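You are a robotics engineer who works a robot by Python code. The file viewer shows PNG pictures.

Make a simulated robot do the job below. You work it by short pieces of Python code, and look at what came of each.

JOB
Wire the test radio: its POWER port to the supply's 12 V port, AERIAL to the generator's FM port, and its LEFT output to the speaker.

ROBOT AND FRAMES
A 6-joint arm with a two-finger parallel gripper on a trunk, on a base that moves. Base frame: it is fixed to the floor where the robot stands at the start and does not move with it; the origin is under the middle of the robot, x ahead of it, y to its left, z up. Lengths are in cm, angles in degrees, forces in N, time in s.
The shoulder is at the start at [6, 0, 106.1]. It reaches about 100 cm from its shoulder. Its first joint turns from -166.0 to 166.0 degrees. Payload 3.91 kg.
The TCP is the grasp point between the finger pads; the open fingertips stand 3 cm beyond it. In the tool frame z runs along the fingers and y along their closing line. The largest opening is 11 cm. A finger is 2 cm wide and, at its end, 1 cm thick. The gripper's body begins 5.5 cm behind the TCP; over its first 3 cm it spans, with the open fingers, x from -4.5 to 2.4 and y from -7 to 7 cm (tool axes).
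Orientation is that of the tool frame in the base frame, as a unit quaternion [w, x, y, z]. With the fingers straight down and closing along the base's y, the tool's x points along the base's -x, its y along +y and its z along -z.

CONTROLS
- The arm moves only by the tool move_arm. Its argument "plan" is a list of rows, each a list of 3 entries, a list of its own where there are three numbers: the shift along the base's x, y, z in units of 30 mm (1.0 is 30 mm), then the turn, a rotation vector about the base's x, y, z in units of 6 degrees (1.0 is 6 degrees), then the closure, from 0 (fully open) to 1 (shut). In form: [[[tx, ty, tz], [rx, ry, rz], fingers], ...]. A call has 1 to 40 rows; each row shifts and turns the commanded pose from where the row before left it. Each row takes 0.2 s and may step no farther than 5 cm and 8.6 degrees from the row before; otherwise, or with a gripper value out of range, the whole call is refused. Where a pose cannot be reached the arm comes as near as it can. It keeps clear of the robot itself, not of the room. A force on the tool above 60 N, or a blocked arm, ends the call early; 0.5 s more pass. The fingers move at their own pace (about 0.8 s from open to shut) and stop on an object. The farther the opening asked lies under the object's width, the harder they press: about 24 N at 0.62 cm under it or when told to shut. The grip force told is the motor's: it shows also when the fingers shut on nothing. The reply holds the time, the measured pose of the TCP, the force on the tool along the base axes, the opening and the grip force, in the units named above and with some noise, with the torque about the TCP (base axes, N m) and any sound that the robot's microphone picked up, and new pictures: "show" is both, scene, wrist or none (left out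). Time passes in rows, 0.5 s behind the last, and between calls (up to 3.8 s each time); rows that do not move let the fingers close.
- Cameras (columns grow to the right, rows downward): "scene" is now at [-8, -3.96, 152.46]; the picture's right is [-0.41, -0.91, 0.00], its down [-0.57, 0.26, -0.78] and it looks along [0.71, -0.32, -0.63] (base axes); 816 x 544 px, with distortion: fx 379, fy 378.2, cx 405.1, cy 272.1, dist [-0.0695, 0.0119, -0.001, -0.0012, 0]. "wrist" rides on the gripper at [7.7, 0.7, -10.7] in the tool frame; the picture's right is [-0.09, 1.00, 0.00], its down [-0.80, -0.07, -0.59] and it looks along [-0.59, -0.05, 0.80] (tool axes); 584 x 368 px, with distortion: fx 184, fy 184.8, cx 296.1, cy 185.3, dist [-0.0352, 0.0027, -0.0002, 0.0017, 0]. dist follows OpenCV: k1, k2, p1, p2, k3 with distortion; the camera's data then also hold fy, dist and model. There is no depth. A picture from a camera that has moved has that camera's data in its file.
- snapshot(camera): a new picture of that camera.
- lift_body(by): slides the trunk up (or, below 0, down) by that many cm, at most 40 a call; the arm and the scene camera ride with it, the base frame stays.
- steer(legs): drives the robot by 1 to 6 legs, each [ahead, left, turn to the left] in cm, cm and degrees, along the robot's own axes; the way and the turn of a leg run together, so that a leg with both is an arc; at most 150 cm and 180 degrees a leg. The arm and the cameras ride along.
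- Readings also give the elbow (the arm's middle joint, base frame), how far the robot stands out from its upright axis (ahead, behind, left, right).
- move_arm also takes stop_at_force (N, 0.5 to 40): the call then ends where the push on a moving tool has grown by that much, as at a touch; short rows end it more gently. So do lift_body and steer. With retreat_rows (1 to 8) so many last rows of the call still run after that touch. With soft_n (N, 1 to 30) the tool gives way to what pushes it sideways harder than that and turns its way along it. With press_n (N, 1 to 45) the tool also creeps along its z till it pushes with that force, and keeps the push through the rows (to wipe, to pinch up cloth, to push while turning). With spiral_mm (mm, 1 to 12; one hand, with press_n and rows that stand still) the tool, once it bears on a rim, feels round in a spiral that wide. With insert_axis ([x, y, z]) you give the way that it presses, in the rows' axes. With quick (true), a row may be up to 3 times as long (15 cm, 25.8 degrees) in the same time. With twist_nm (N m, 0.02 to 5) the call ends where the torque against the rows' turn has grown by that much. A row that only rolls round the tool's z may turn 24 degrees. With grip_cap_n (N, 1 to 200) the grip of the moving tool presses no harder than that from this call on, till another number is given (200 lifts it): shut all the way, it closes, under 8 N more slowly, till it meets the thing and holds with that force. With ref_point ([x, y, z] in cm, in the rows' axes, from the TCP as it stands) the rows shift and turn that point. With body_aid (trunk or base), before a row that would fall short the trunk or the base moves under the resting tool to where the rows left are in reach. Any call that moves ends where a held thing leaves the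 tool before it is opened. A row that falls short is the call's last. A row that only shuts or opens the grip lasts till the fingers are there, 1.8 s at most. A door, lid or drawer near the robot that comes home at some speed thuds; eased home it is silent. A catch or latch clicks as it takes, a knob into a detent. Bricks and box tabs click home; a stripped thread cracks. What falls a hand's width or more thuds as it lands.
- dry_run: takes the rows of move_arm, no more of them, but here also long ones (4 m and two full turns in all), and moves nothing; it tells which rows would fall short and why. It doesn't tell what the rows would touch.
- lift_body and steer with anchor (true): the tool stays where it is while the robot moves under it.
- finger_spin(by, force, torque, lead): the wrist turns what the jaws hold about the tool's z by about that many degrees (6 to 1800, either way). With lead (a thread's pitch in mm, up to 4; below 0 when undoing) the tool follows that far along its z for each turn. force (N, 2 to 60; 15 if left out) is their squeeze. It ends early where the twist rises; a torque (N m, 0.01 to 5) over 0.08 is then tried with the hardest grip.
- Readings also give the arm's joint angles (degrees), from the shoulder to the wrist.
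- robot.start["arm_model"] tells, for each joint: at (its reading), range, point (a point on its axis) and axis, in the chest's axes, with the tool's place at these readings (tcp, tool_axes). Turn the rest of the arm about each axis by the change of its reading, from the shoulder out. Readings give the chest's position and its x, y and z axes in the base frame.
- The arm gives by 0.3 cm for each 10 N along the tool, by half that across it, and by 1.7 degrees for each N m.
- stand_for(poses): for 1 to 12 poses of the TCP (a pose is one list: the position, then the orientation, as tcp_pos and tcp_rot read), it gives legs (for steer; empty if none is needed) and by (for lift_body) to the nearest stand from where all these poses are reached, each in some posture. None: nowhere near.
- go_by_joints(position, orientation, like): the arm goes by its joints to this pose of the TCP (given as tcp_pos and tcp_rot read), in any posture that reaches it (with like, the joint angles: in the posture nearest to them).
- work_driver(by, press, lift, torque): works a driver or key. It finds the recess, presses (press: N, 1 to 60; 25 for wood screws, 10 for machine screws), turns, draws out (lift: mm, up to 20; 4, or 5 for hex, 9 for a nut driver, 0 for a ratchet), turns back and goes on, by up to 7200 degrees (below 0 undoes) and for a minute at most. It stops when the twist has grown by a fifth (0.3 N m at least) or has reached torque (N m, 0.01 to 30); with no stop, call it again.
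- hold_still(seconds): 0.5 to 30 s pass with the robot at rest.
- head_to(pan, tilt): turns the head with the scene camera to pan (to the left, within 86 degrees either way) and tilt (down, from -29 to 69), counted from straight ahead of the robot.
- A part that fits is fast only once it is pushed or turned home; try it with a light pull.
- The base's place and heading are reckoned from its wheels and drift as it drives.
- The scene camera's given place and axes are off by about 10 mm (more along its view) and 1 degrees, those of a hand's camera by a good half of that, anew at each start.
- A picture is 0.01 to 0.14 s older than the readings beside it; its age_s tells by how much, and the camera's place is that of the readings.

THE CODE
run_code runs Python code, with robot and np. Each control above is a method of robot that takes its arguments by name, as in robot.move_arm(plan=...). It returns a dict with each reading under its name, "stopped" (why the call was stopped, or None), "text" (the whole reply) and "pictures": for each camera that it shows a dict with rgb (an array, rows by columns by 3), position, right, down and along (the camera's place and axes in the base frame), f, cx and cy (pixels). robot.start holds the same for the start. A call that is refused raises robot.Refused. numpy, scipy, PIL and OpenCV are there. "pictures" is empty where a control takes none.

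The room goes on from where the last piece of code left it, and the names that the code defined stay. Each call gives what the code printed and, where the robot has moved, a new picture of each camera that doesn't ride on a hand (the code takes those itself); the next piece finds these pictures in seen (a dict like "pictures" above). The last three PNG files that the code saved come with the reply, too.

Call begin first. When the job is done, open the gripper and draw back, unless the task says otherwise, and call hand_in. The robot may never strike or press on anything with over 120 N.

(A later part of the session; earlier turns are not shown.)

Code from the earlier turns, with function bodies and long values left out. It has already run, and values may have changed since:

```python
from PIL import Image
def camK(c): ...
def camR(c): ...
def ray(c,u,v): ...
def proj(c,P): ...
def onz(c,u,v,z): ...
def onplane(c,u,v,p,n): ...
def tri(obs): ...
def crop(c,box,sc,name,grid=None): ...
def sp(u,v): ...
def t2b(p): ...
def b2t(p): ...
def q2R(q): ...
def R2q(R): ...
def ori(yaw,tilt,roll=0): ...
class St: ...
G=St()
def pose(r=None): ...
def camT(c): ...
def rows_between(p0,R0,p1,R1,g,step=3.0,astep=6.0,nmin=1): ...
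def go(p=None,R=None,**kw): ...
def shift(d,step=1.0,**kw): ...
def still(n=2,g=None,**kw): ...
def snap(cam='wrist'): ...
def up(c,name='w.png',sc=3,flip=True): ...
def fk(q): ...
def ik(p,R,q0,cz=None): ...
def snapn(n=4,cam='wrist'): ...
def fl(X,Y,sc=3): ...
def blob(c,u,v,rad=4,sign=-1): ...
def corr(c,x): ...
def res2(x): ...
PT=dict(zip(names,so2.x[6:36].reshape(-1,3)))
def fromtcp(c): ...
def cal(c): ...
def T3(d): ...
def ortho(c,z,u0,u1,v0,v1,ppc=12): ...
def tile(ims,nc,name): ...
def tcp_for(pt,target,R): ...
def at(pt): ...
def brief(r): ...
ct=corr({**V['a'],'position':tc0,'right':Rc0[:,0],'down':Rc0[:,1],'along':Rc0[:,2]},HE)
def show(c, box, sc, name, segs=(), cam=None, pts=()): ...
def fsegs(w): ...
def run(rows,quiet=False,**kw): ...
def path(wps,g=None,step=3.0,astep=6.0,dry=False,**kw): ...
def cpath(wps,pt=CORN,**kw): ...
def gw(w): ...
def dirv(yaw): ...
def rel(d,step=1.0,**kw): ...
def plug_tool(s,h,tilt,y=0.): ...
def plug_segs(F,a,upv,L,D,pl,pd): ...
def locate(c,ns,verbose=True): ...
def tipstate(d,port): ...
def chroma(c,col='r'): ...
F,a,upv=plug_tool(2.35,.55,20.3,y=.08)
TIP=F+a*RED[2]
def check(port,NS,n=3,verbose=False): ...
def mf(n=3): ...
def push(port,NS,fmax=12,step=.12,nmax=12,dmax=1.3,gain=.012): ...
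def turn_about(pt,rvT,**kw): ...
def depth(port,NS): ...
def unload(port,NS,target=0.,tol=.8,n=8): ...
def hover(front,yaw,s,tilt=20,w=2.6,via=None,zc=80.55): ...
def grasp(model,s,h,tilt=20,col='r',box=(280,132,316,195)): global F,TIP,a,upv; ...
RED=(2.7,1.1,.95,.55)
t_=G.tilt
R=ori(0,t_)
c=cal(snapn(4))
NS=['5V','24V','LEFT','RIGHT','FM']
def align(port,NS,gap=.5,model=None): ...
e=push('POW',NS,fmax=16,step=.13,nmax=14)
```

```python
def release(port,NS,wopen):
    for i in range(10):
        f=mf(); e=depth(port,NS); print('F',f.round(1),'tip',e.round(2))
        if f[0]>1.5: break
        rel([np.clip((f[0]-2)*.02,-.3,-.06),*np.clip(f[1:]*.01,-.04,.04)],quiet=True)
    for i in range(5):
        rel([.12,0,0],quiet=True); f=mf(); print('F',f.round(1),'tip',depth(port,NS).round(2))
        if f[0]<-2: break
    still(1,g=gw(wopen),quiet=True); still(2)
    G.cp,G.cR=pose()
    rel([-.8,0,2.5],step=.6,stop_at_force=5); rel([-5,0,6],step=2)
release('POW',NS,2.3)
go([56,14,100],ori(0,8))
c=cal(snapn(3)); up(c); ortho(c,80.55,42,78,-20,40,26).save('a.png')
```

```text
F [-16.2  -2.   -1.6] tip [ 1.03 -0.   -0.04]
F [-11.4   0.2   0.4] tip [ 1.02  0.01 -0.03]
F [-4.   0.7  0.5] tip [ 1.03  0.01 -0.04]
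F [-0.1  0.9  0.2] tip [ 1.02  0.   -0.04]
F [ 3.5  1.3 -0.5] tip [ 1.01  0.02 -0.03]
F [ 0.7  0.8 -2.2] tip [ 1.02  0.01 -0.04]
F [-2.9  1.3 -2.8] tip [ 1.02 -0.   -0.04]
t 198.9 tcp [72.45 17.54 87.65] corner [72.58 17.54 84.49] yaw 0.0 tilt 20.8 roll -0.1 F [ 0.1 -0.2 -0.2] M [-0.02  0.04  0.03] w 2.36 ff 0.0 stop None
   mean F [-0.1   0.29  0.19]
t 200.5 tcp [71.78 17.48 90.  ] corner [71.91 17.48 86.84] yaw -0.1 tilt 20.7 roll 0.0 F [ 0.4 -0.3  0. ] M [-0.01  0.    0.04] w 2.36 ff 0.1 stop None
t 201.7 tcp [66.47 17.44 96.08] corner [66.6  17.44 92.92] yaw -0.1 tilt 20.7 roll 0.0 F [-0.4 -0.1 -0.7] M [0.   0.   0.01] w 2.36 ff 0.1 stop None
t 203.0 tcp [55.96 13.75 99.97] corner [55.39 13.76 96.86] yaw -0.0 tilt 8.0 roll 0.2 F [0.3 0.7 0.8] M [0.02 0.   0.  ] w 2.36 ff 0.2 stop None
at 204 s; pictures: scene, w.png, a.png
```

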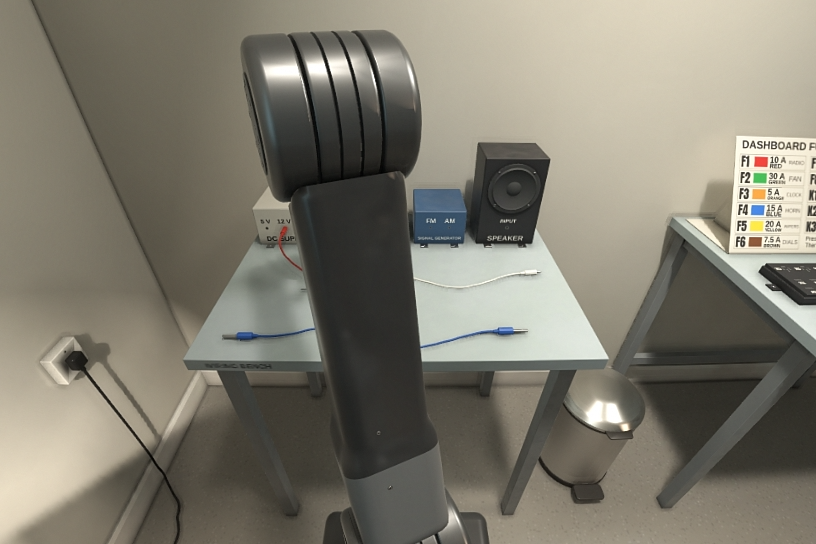

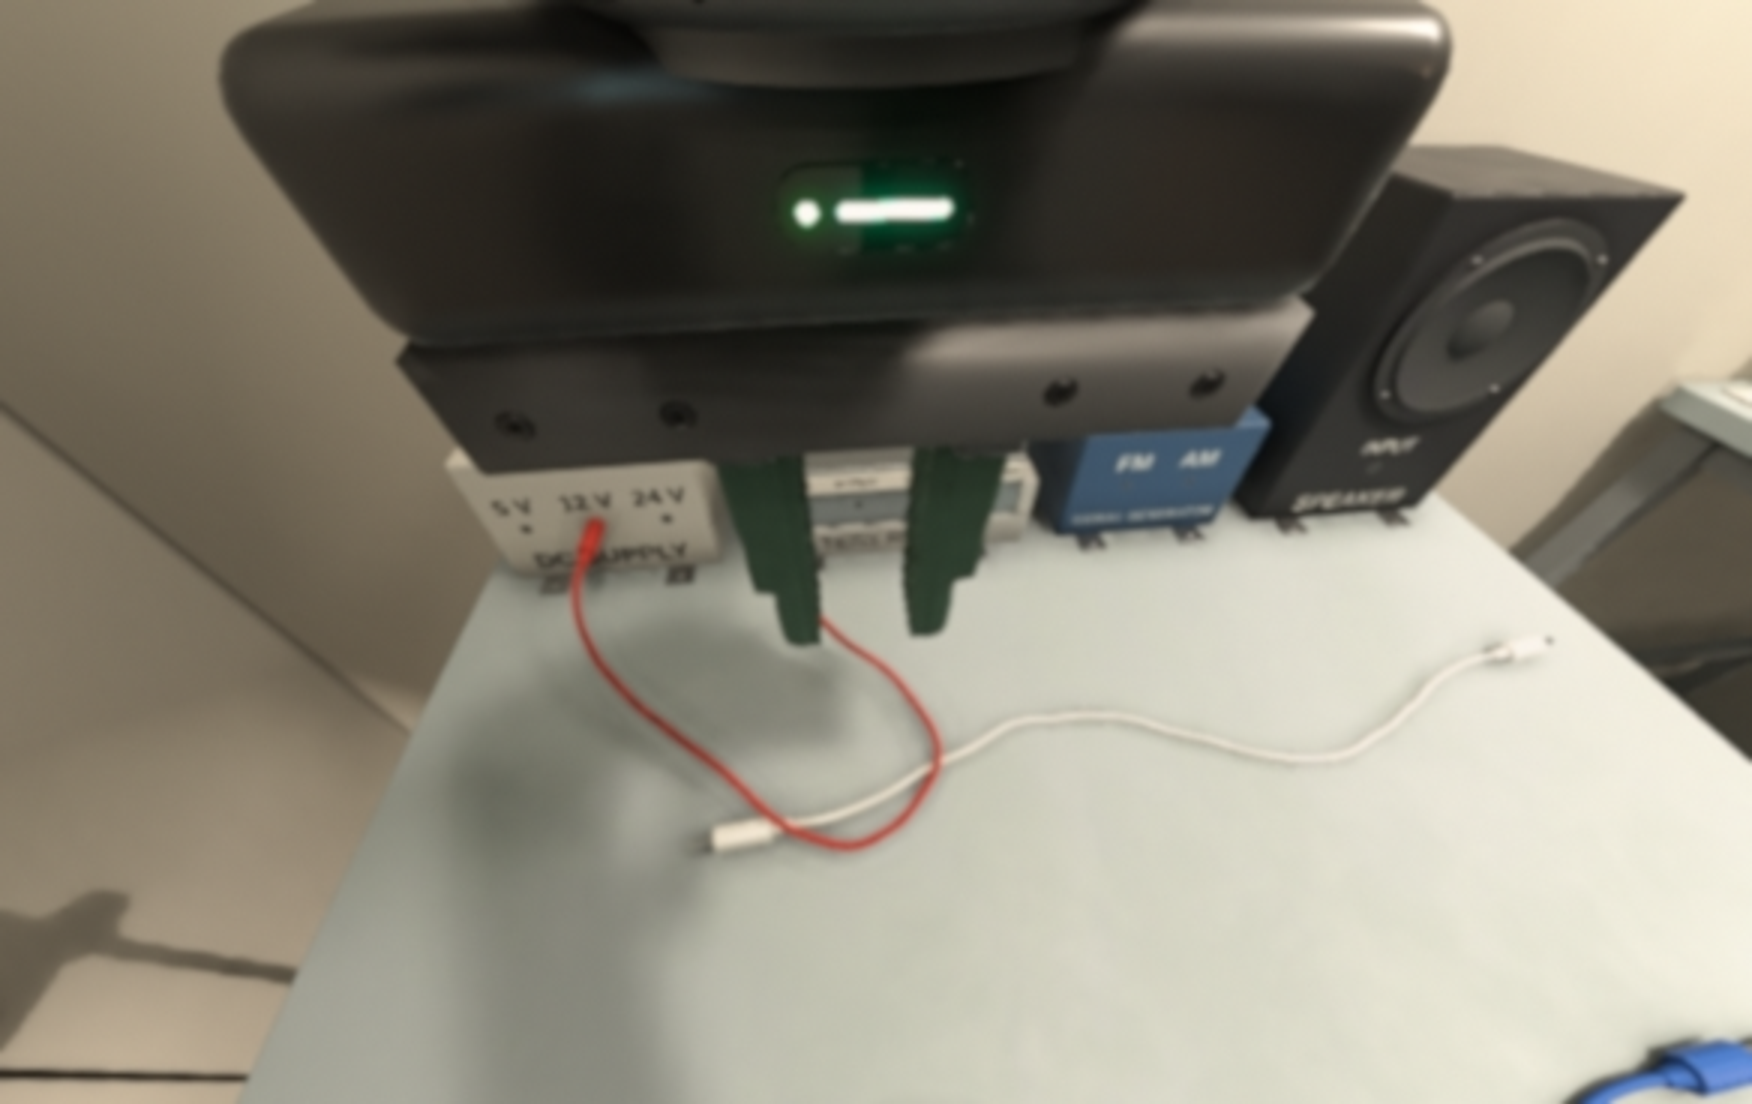

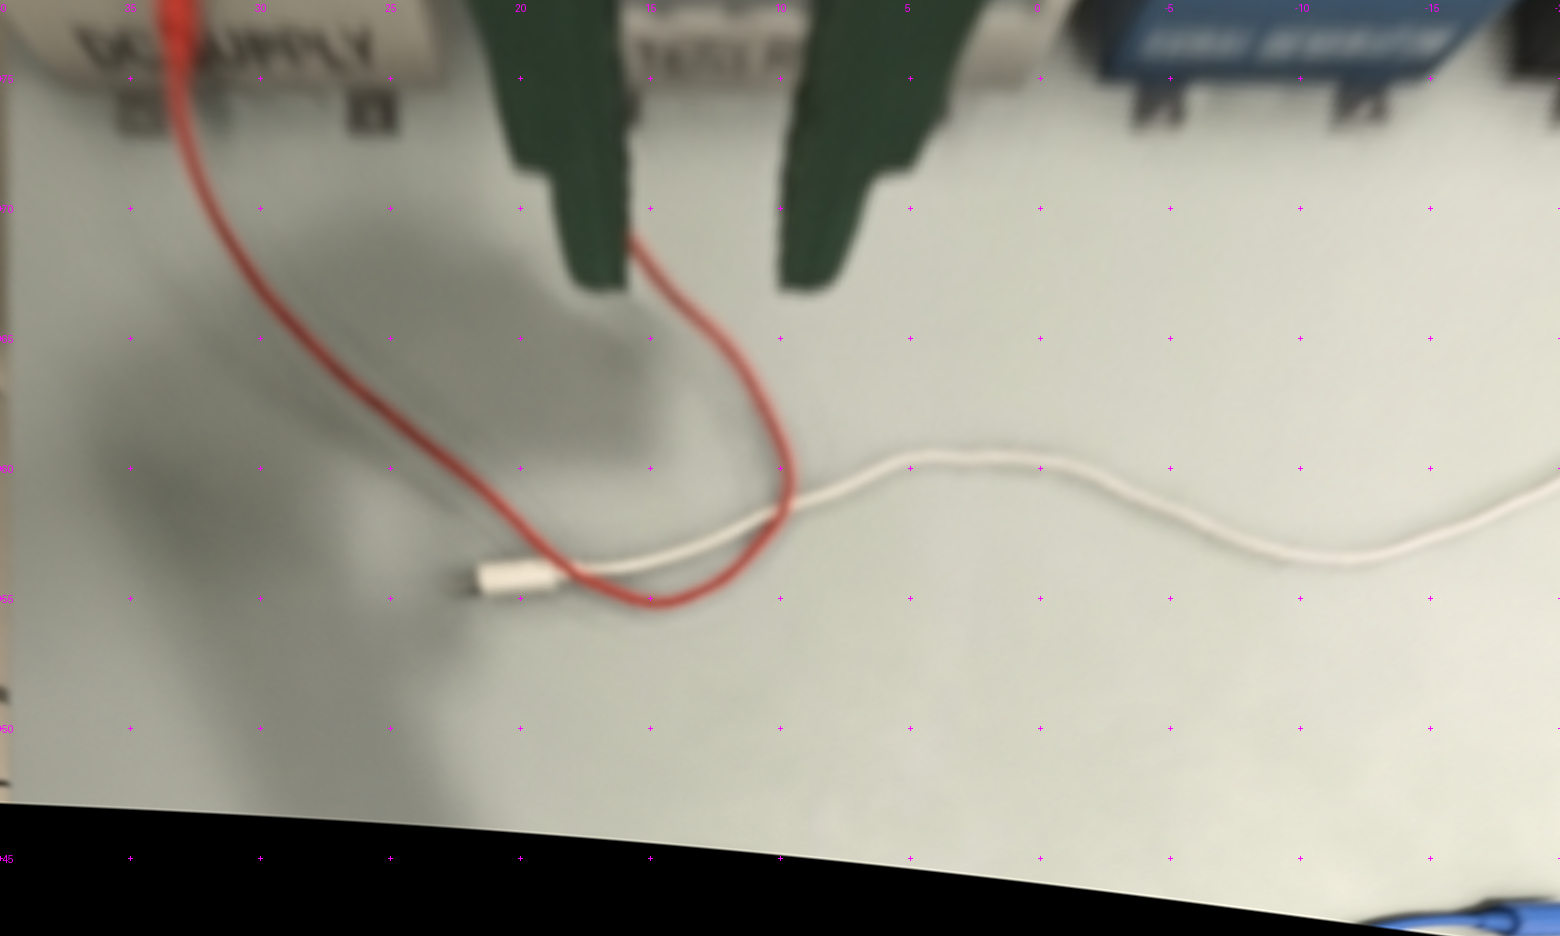

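```python
hover([60.45,3.0],91,0.5,tilt=8,w=2.6,via=[57,5,94],zc=80.25);
```

```text
t 207.9 tcp [57.01  5.61 97.2 ] corner [57.    5.02 94.09] yaw 91.0 tilt 7.7 roll 0.5 F [ 0.4 -0.4 -0.3] M [ 0.03 -0.01 -0.04] w 2.65 ff 0.0 stop None
t 209.2 tcp [60.56  3.1  90.93] corner [60.55  2.51 87.82] yaw 90.9 tilt 7.8 roll 0.3 F [0.5 0.8 0.7] M [0.01 0.   0.  ] w 2.65 ff 0.1 stop None
t 211.6 tcp [60.25  2.93 86.07] corner [60.25  2.36 82.96] yaw 90.8 tilt 8.1 roll 0.1 F [ 0.  -0.1  0. ] M [0.   0.   0.01] w 2.65 ff 0.0 stop None
[-7.1, 35.6, 0.0, 70.2, 8.4, 73.5, -86.2]
at 212 s; pictures: scene, a.png
```

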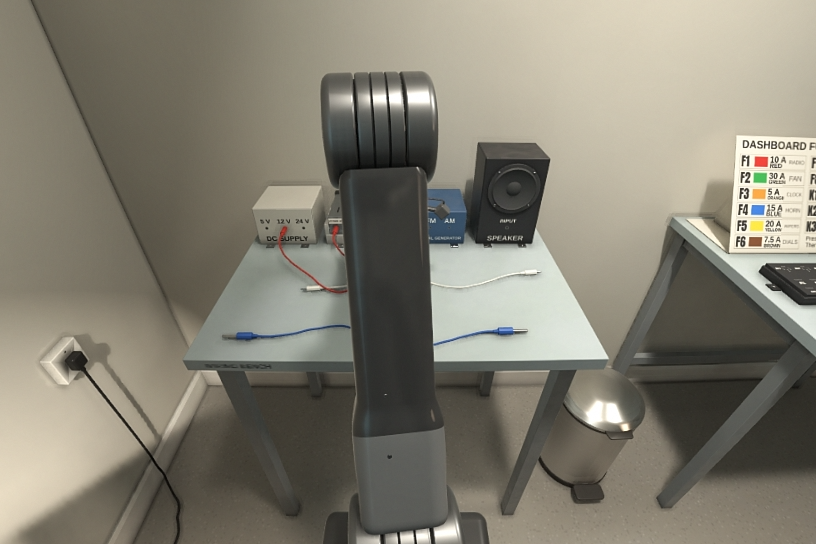

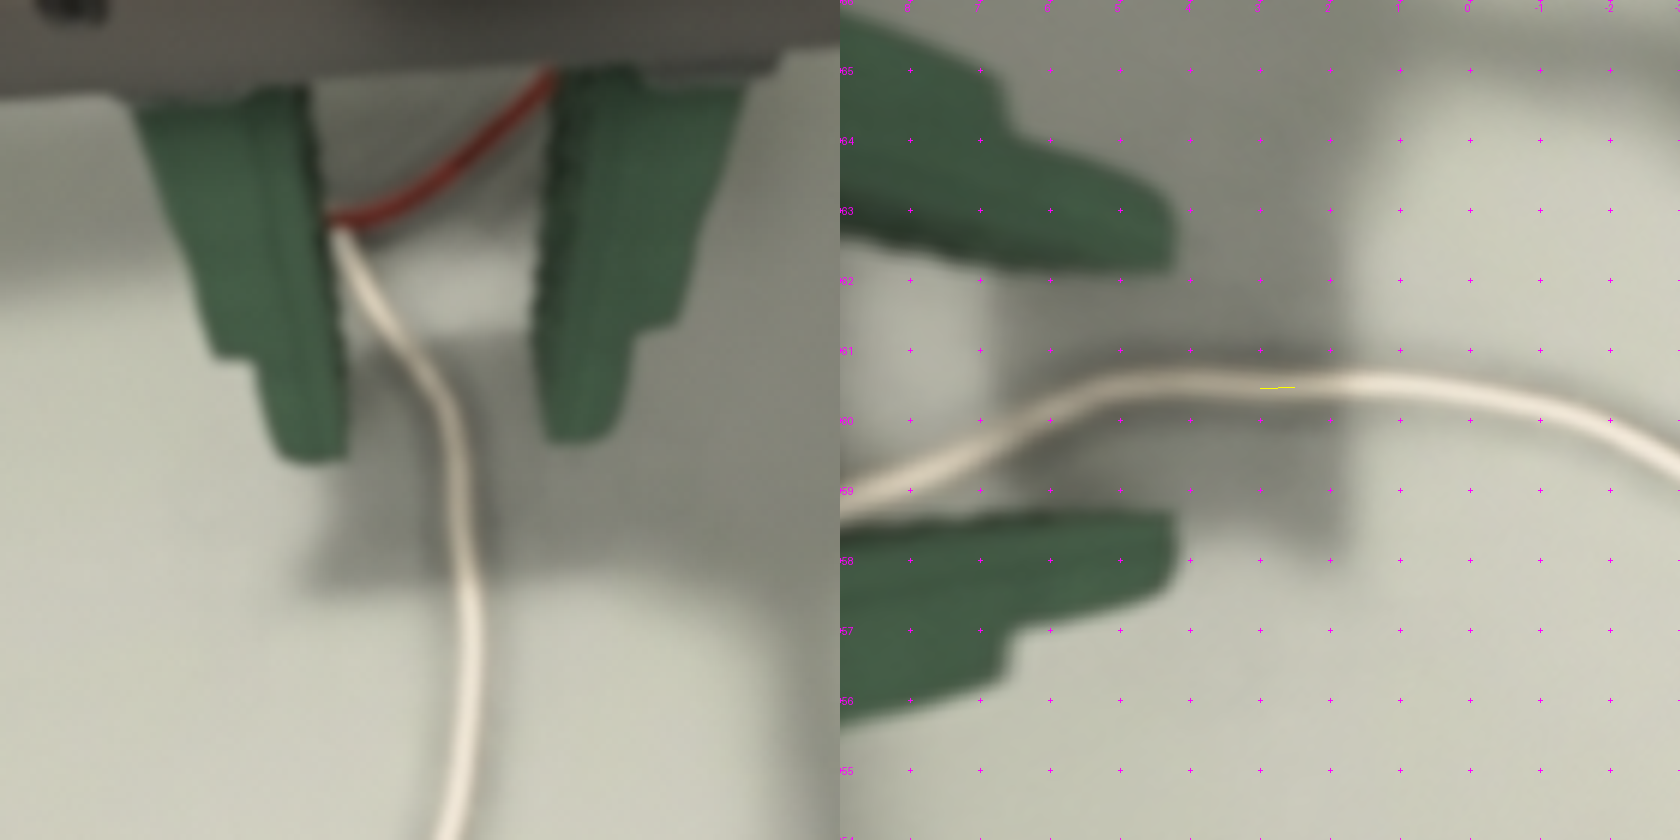

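```python
cpath([(G.tgt+[0,0,.7],G.R)],step=.5,stop_at_force=4)
rel([0,0,-1.3],step=.08,stop_at_force=2.5)
rel([0,0,.05])
still(1,g=1.0,grip_cap_n=10); still(3)
rel([0,0,.35])
cpath([([52,1.5,80.45],ori(97,8))],step=.6,astep=2)
c=cal(snapn(2)); up(c)
```

```text
t 213.5 tcp [60.5   3.08 83.9 ] corner [60.5   2.51 80.79] yaw 90.8 tilt 8.1 roll 0.2 F [ 0.4 -0.7 -0.7] M [ 0.01 -0.    0.04] w 2.65 ff 0.0 stop None
t 216.4 tcp [60.44  3.04 83.02] corner [60.45  2.46 79.91] yaw 90.7 tilt 8.0 roll 0.0 F [0.2 0.8 0.2] M [-0.02 -0.    0.02] w 2.65 ff 0.0 stop stopped in row 12: the force on the tool changed by as much as was asked; the commanded pose now lies on the row's line, as far along as the tool got
   >> stopped in row 12: the force on the tool changed by as much as was asked; the commanded pose now lies on the row's line, as far along as the tool got
t 216.7 tcp [60.45  3.03 83.03] corner [60.45  2.46 79.92] yaw 90.7 tilt 8.0 roll 0.0 F [ 0.3 -0.1 -0.2] M [ 0.01 -0.    0.  ] w 2.65 ff 0.0 stop None
t 218.5 tcp [60.42  3.04 83.15] corner [60.42  2.46 80.04] yaw 90.7 tilt 8.0 roll 0.0 F [-0.2  0.4  1.3] M [ 0.03  0.03 -0.01] w 0.32 ff 22.8 stop None
   mean F [0.16 0.04 0.34]
t 219.2 tcp [60.42  3.05 83.14] corner [60.42  2.47 80.03] yaw 90.7 tilt 8.0 roll 0.0 F [1.  0.5 2.9] M [-0.02  0.01 -0.02] w 0.34 ff 10.8 stop None
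   mean F [0.24 0.23 1.63]
t 219.9 tcp [60.32  3.09 83.41] corner [60.32  2.51 80.3 ] yaw 90.7 tilt 8.0 roll 0.0 F [ 0.9 -0.3 -0.9] M [-0.    0.03  0.  ] w 0.34 ff 10.3 stop None
t 223.4 tcp [52.11  2.03 83.84] corner [52.18  1.46 80.73] yaw 97.3 tilt 8.0 roll -0.0 F [ 0.9 -0.1  0. ] M [0. 0. 0.] w 0.34 ff 10.3 stop None
at 224 s; pictures: scene, w.png
```

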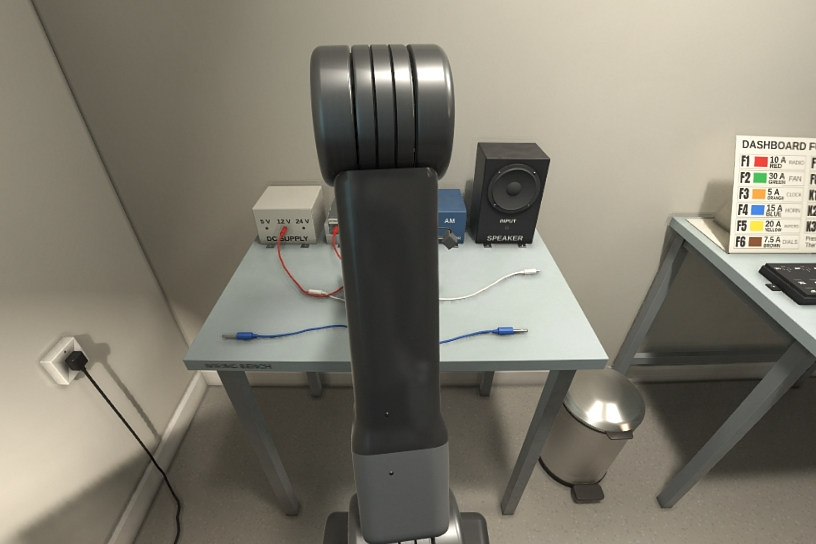

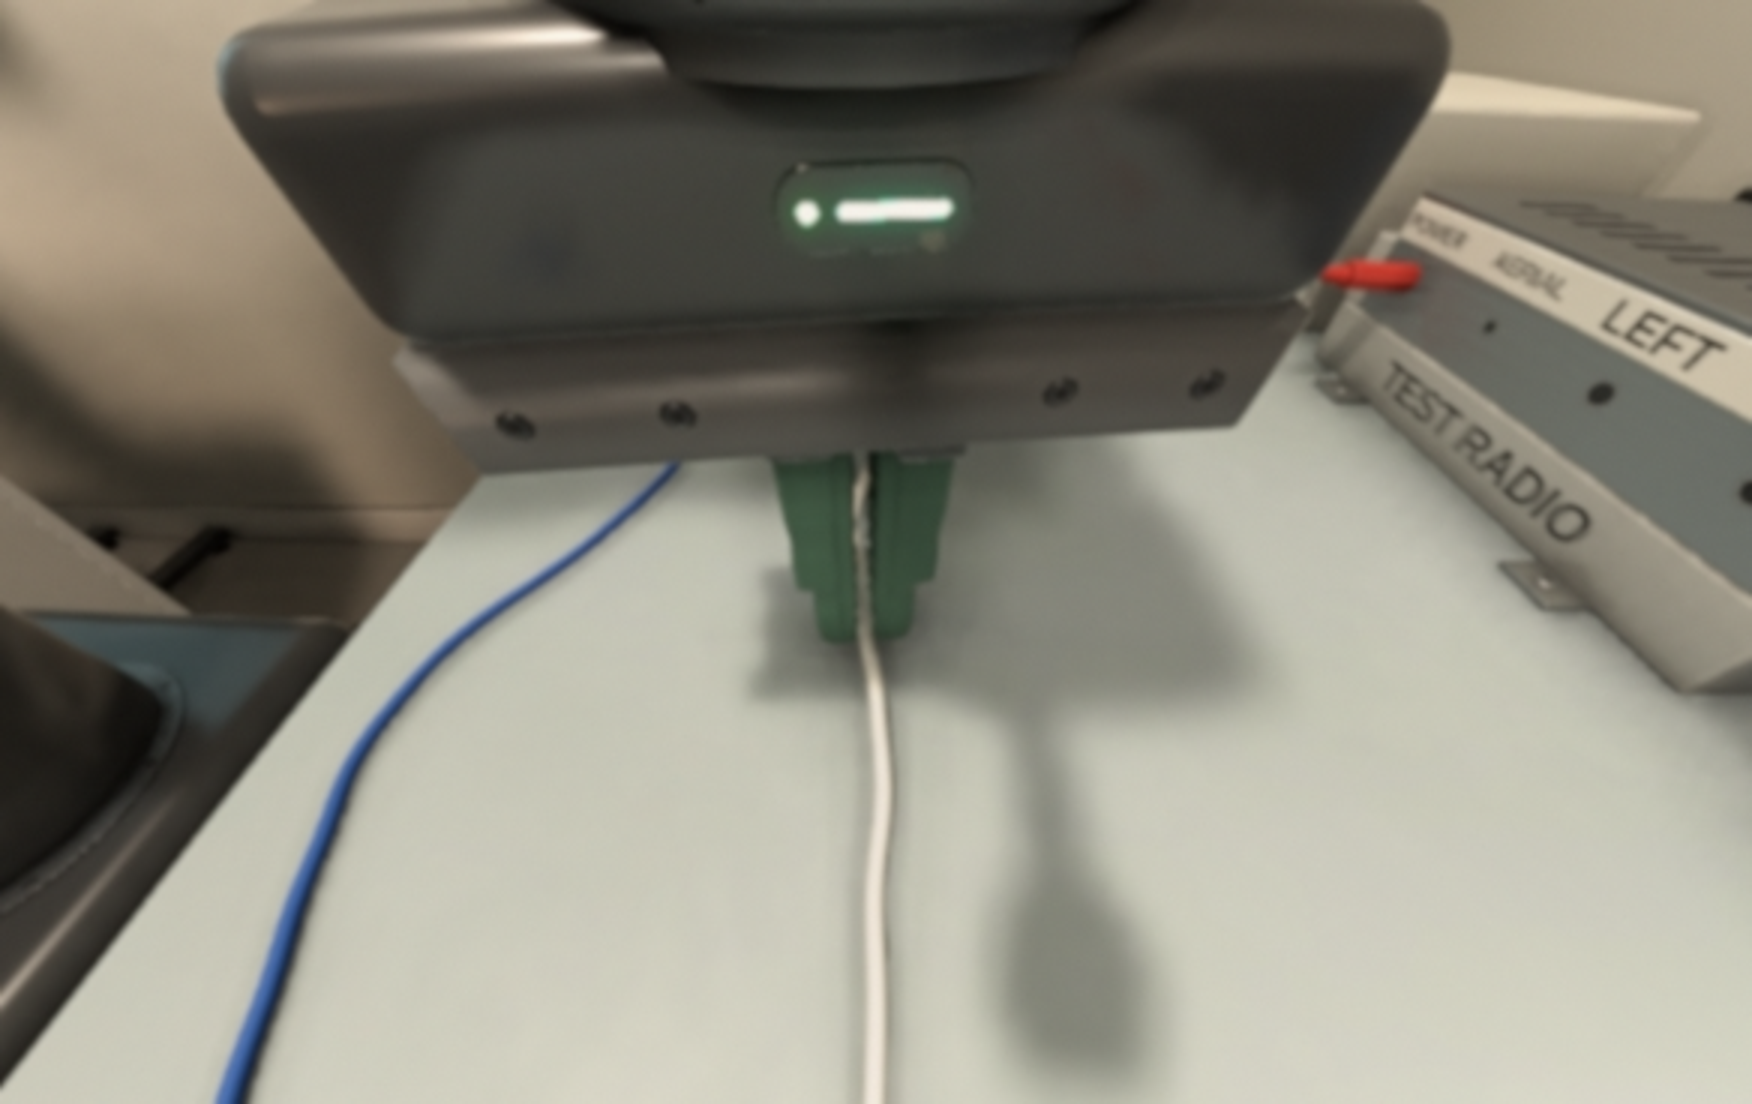

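```python
sc=snapn(4,'scene'); crop(sc,(250,215,370,335),10,'a.png')
print(onz(sc,316,292,80.6))
```

```text
[57.47  18.848 80.6  ]
at 224 s; pictures: scene, a.png
```

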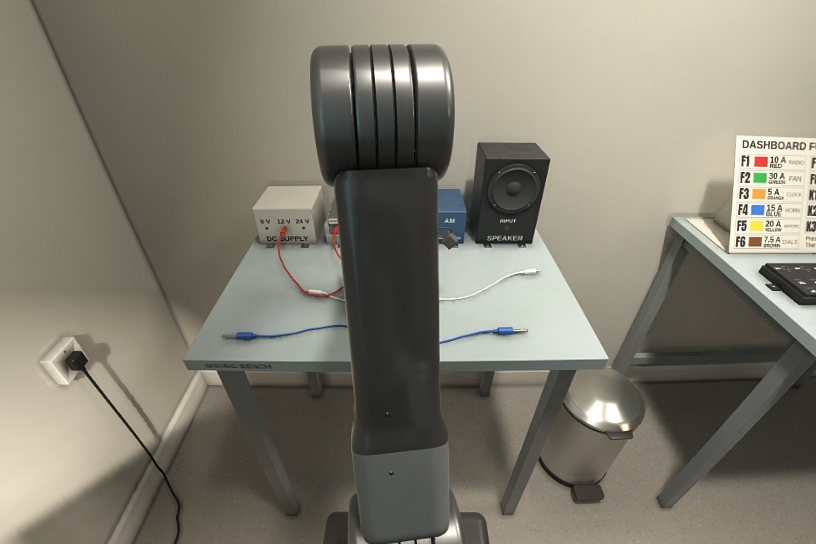

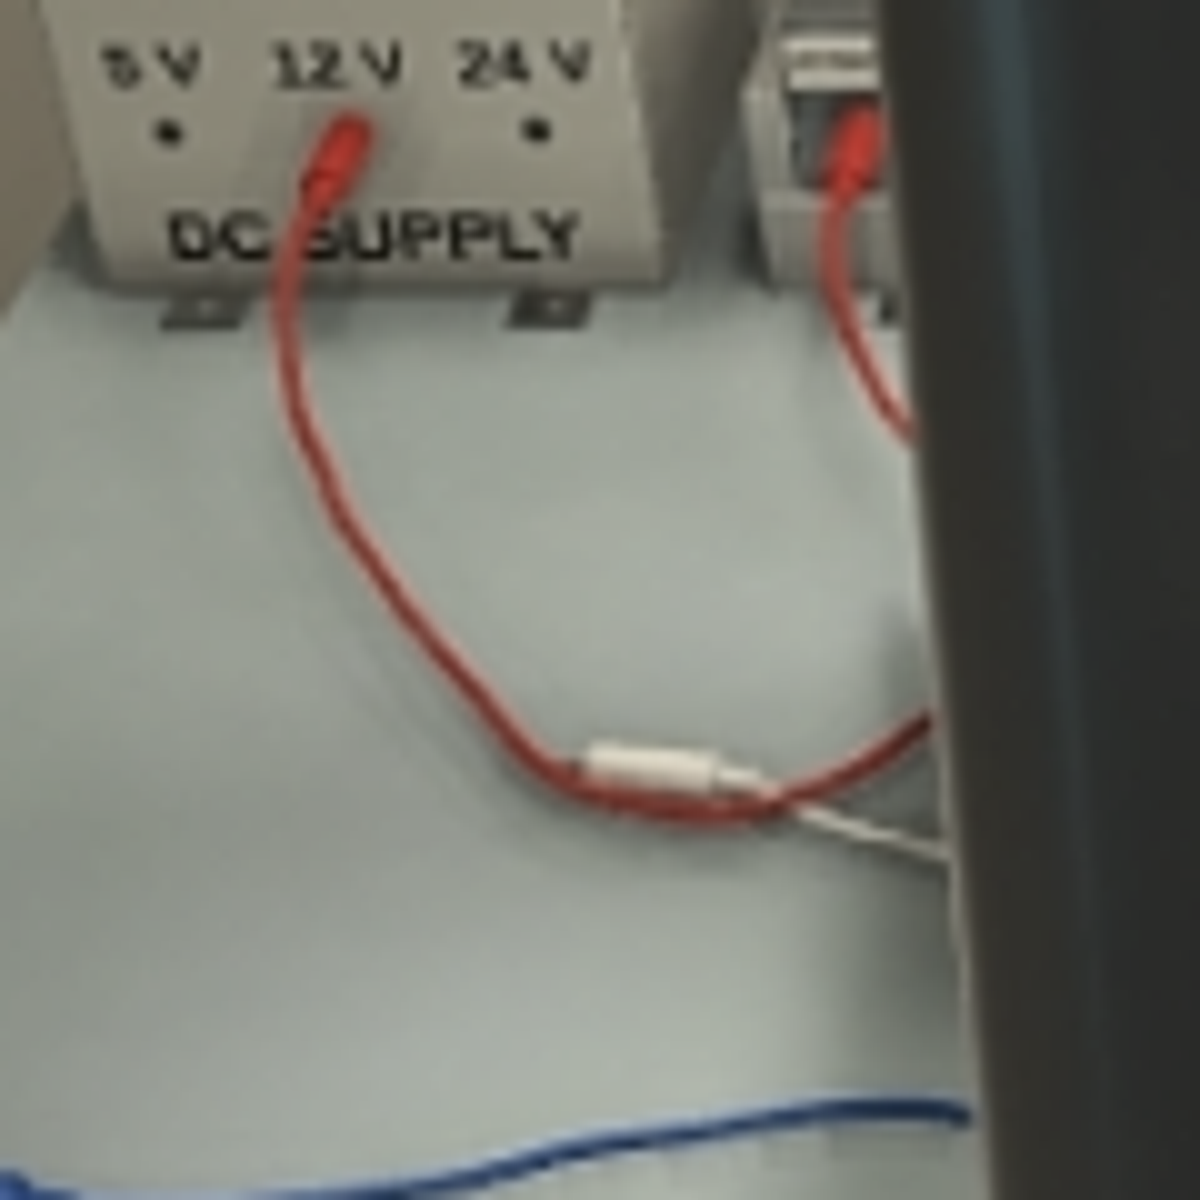

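```python
cpath([([51,-4.5,80.5],ori(97,8))],step=.4,astep=2,stop_at_force=3)
sc=snapn(2,'scene'); crop(sc,(250,215,590,355),5,'a.png')
```

```text
t 228.3 tcp [50.9 -3.8 83.6] corner [50.97 -4.37 80.49] yaw 97.3 tilt 8.0 roll -0.0 F [-0.4  0.1 -0.2] M [ 0.   -0.01 -0.02] w 0.34 ff 10.8 stop None
at 229 s; pictures: scene, a.png
```

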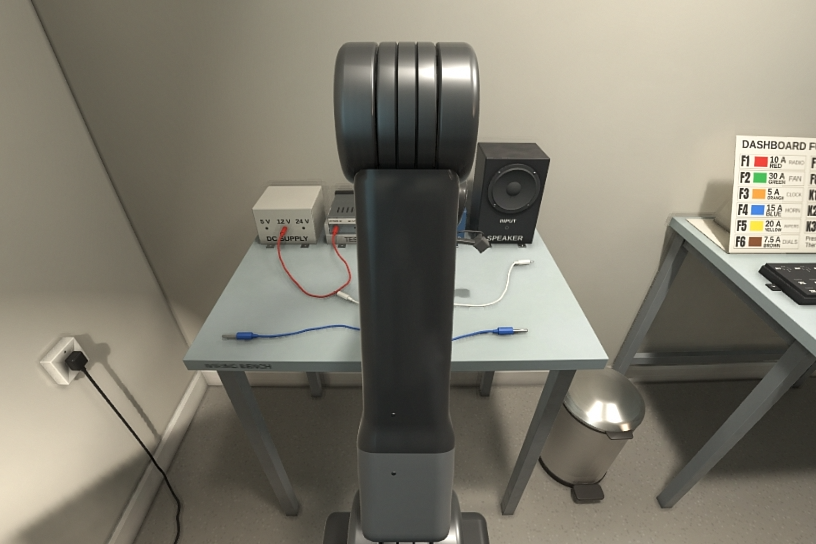

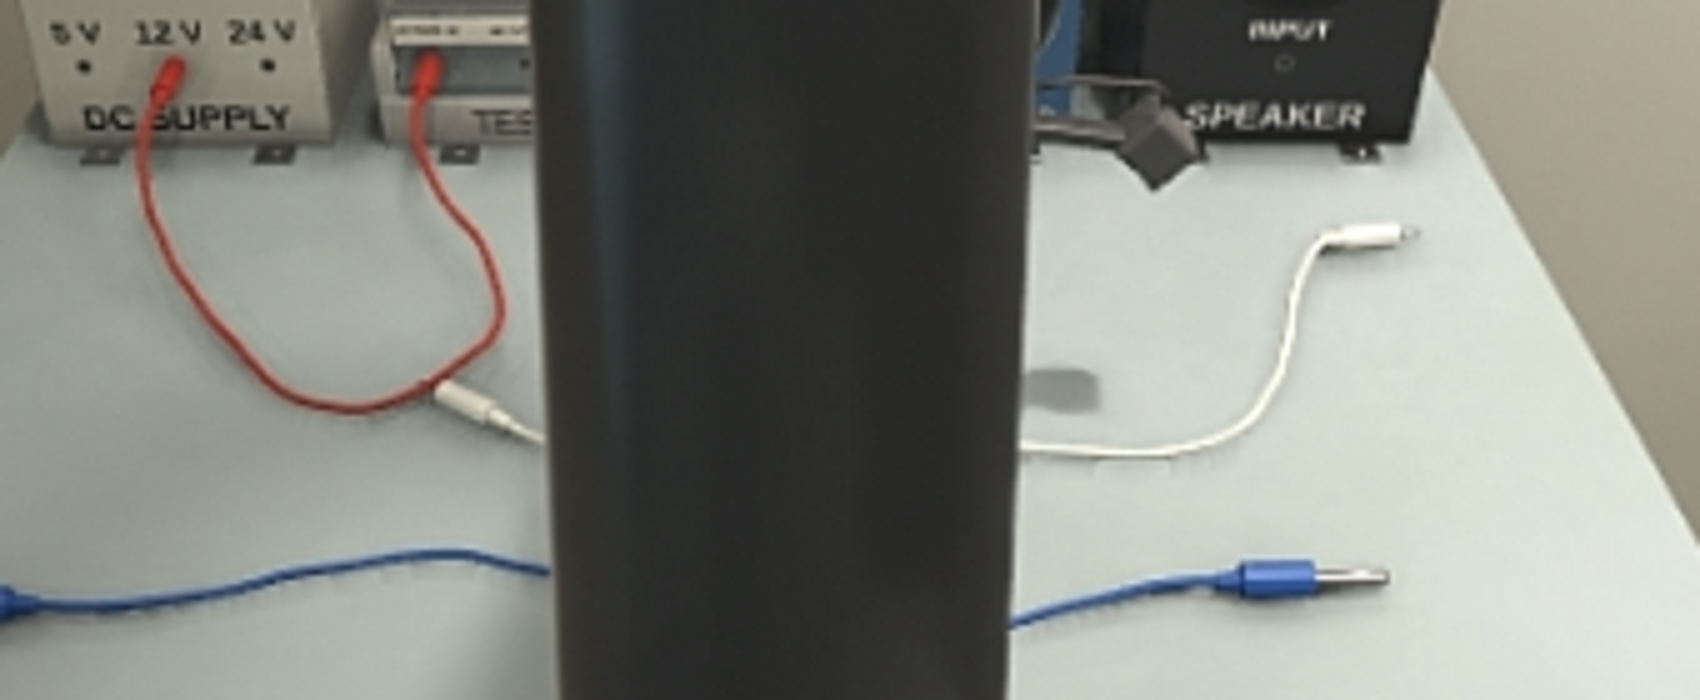

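```python
cpath([([50.5,-7.5,80.35],ori(97,8))],step=.4,astep=2,stop_at_force=3)
still(1,g=gw(2.4),grip_cap_n=200); still(2,quiet=True)
rel([0,0,9],step=1.5)
cpath([([54,6,90],ori(0,5))])
c=cal(snapn(3)); ortho(c,80.6,44,62,-6,20,55).save('a.png'); up(c,sc=2)
```

```text
t 230.9 tcp [50.44 -6.75 83.48] corner [50.52 -7.32 80.37] yaw 97.3 tilt 8.0 roll -0.0 F [-0.3 -0.9 -0.2] M [ 0.03 -0.04  0.  ] w 0.34 ff 10.2 stop None
t 231.6 tcp [50.4  -6.82 83.6 ] corner [50.46 -7.39 80.49] yaw 97.3 tilt 8.0 roll 0.2 F [-0.5  0.8  0.3] M [ 0.01 -0.02 -0.03] w 2.36 ff 0.1 stop None
   mean F [ 0.11 -0.33  0.22]
t 233.6 tcp [50.22 -6.97 92.52] corner [50.29 -7.54 89.41] yaw 97.3 tilt 8.0 roll -0.0 F [0.7 1.1 0.2] M [ 0.03  0.03 -0.03] w 2.36 ff 0.0 stop None
t 237.5 tcp [54.76  5.98 93.31] corner [54.01  5.98 90.24] yaw 0.1 tilt 4.7 roll 0.1 F [-0.2  0.9 -0.1] M [ 0.03 -0.06  0.04] w 2.36 ff 0.0 stop None
at 238 s; pictures: scene, a.png, w.png
```

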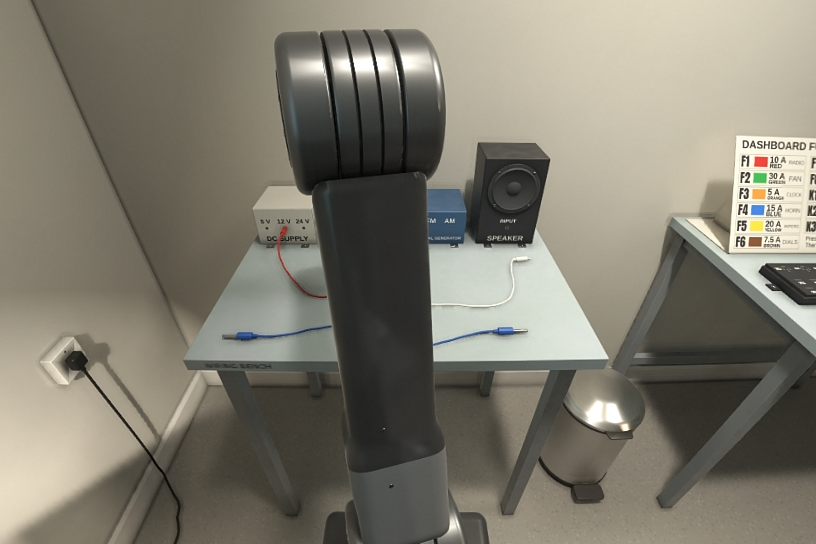

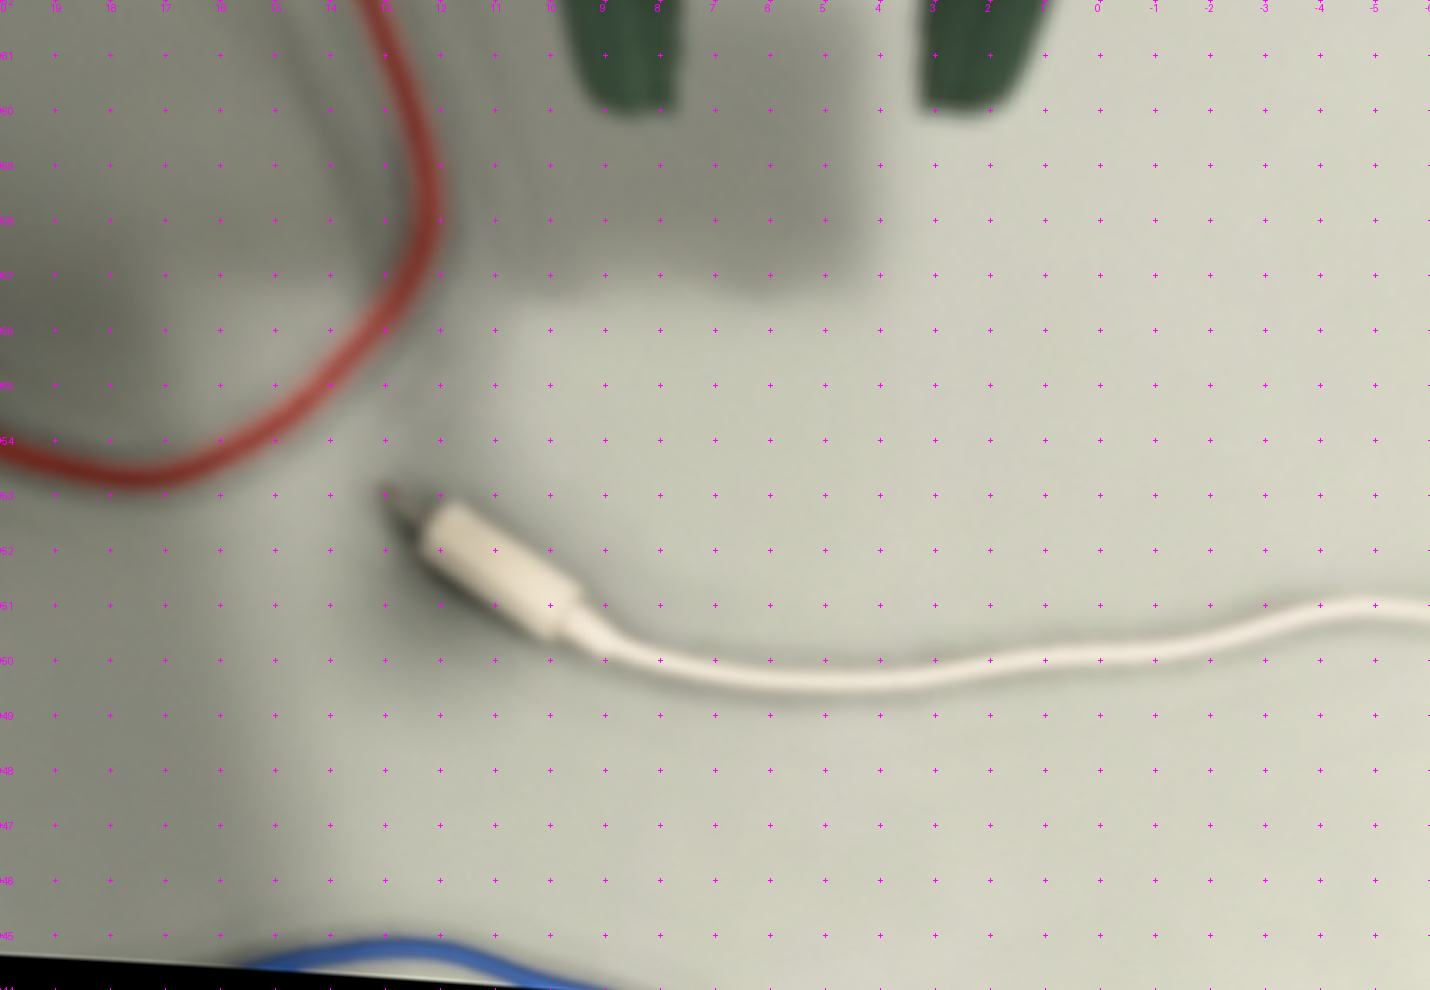

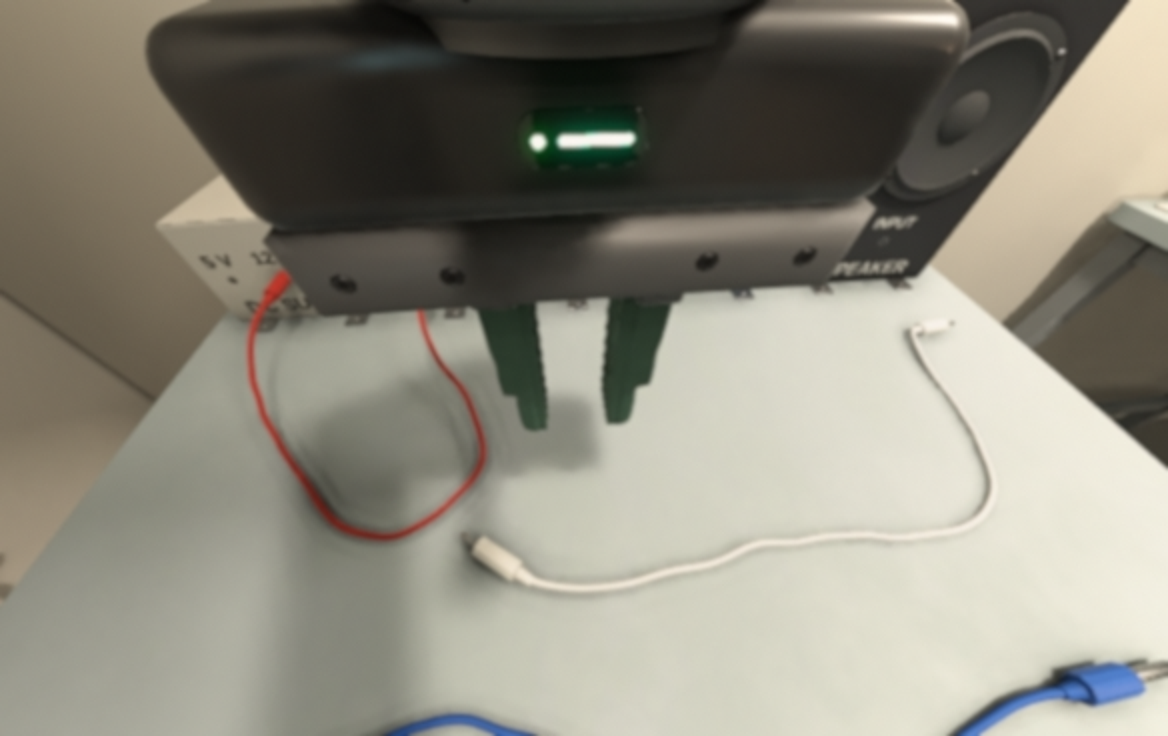

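```python
cpath([([55,9.5,86],ori(-34,20))])
cs=cal(snapn(4)); ortho(cs,80.57,48,56,7,15,100).save('b.png')
hover([52.35,11.95],56,2.3,via=[51,9,88]);
```

```text
t 240.5 tcp [54.83  9.44 89.34] corner [54.89  9.39 86.18] yaw -33.6 tilt 19.9 roll -0.1 F [-0.2  1.3 -0.4] M [-0.04 -0.01 -0.03] w 2.36 ff 0.1 stop None
t 244.8 tcp [50.89  8.87 91.31] corner [50.95  8.93 88.15] yaw 56.0 tilt 20.0 roll -0.2 F [-0.2  0.8  0.7] M [-0.03  0.01  0.  ] w 2.55 ff 0.1 stop None
t 245.4 tcp [51.11  9.95 91.21] corner [51.16 10.02 88.05] yaw 55.9 tilt 20.1 roll 0.1 F [ 0.7  0.4 -0.2] M [0.03 0.01 0.03] w 2.55 ff 0.1 stop None
t 247.8 tcp [51.12  9.88 86.09] corner [51.16  9.96 82.93] yaw 55.8 tilt 20.0 roll 0.1 F [-0.6 -0.4 -0.1] M [-0.03 -0.   -0.01] w 2.55 ff 0.0 stop None
[-14.8, 20.8, 0.0, 92.9, 16.6, 52.2, -49.9]
at 248 s; pictures: scene, b.png, a.png
```

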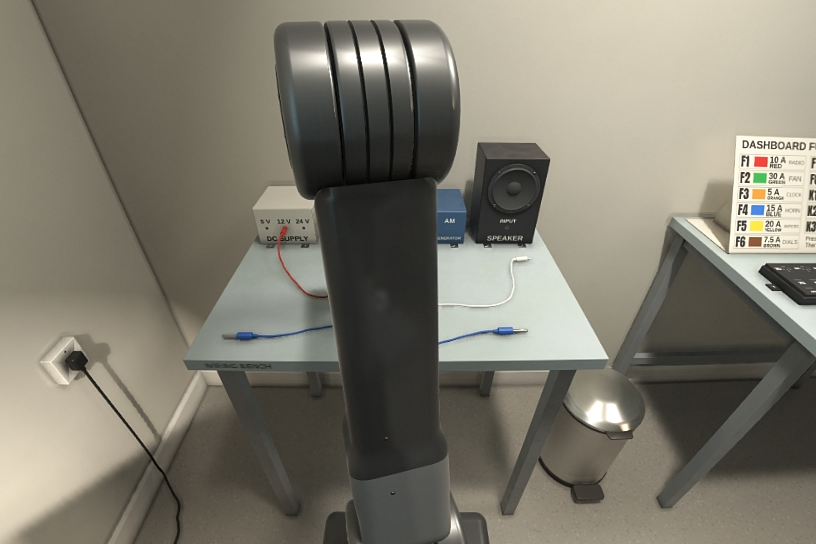

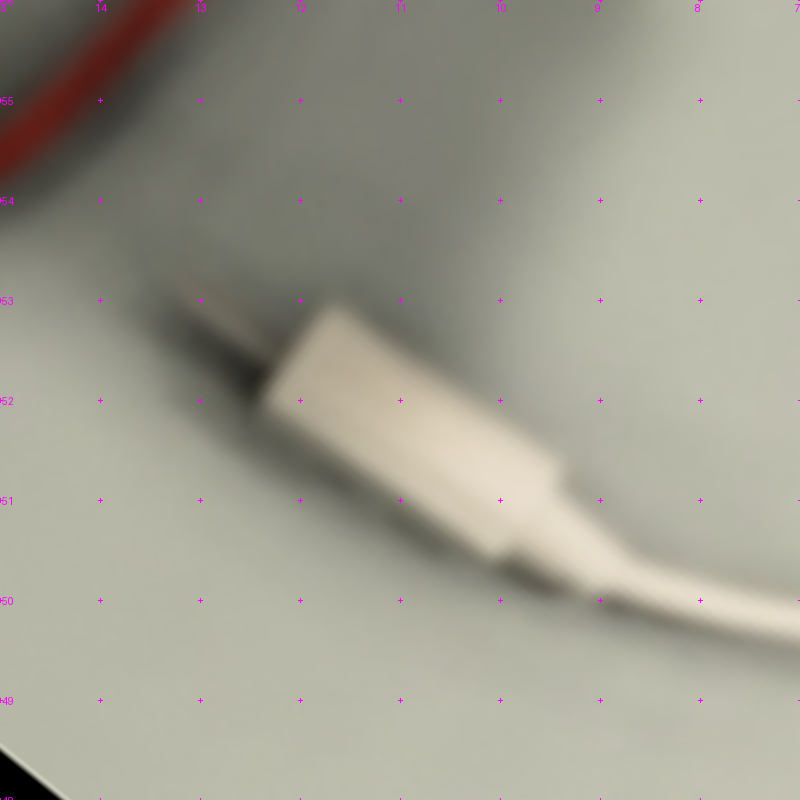

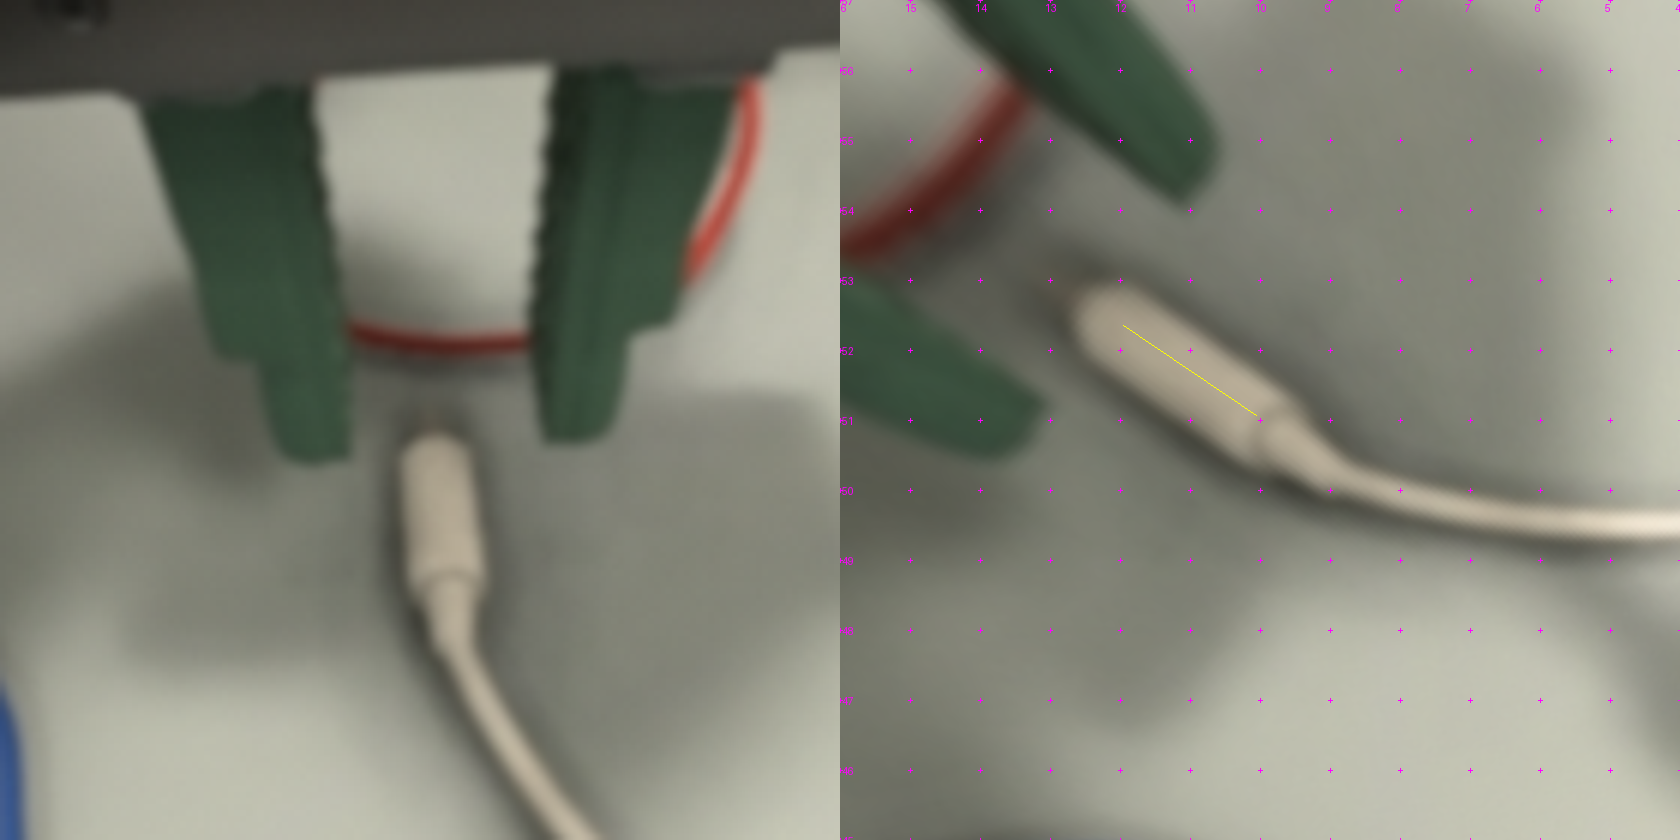

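```python
WHT=(2.75,1.1,1.4,.35)
G.tgt=G.tgt+.08*dirv(56)
grasp(WHT,2.35,.55)
```

```text
t 249.8 tcp [51.08 10.22 83.76] corner [51.12 10.3  80.6 ] yaw 55.8 tilt 20.0 roll 0.1 F [ 0.4 -0.1 -0.5] M [-0.    0.02 -0.02] w 2.55 ff 0.1 stop None
t 252.6 tcp [50.94  9.99 83.25] corner [50.98 10.07 80.09] yaw 55.8 tilt 20.0 roll 0.1 F [ 0.3 -1.7  0.2] M [0.   0.01 0.  ] w 2.55 ff 0.0 stop stopped in row 11: the force on the tool changed by as much as was asked; the commanded pose now lies on the row's line, as far along as the tool got
   >> stopped in row 11: the force on the tool changed by as much as was asked; the commanded pose now lies on the row's line, as far along as the tool got
t 252.8 tcp [50.94  9.99 83.26] corner [50.98 10.07 80.1 ] yaw 55.8 tilt 20.0 roll 0.1 F [-0.   0.3  0.5] M [-0.02 -0.    0.03] w 2.55 ff 0.1 stop None
t 254.8 tcp [51.17  9.99 83.26] corner [51.21 10.06 80.1 ] yaw 55.8 tilt 20.0 roll 0.1 F [ 0.1 -0.   0.1] M [ 0.   -0.03  0.01] w 1.06 ff 24.3 stop None
   mean F [ 0.08 -0.08  0.11]
t 256.9 tcp [50.81  9.94 87.26] corner [50.85 10.01 84.1 ] yaw 55.8 tilt 20.0 roll 0.1 F [ 0.4  0.9 -0.6] M [0. 0. 0.] w 1.06 ff 23.9 stop None
at 257 s; pictures: scene, a.png
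```

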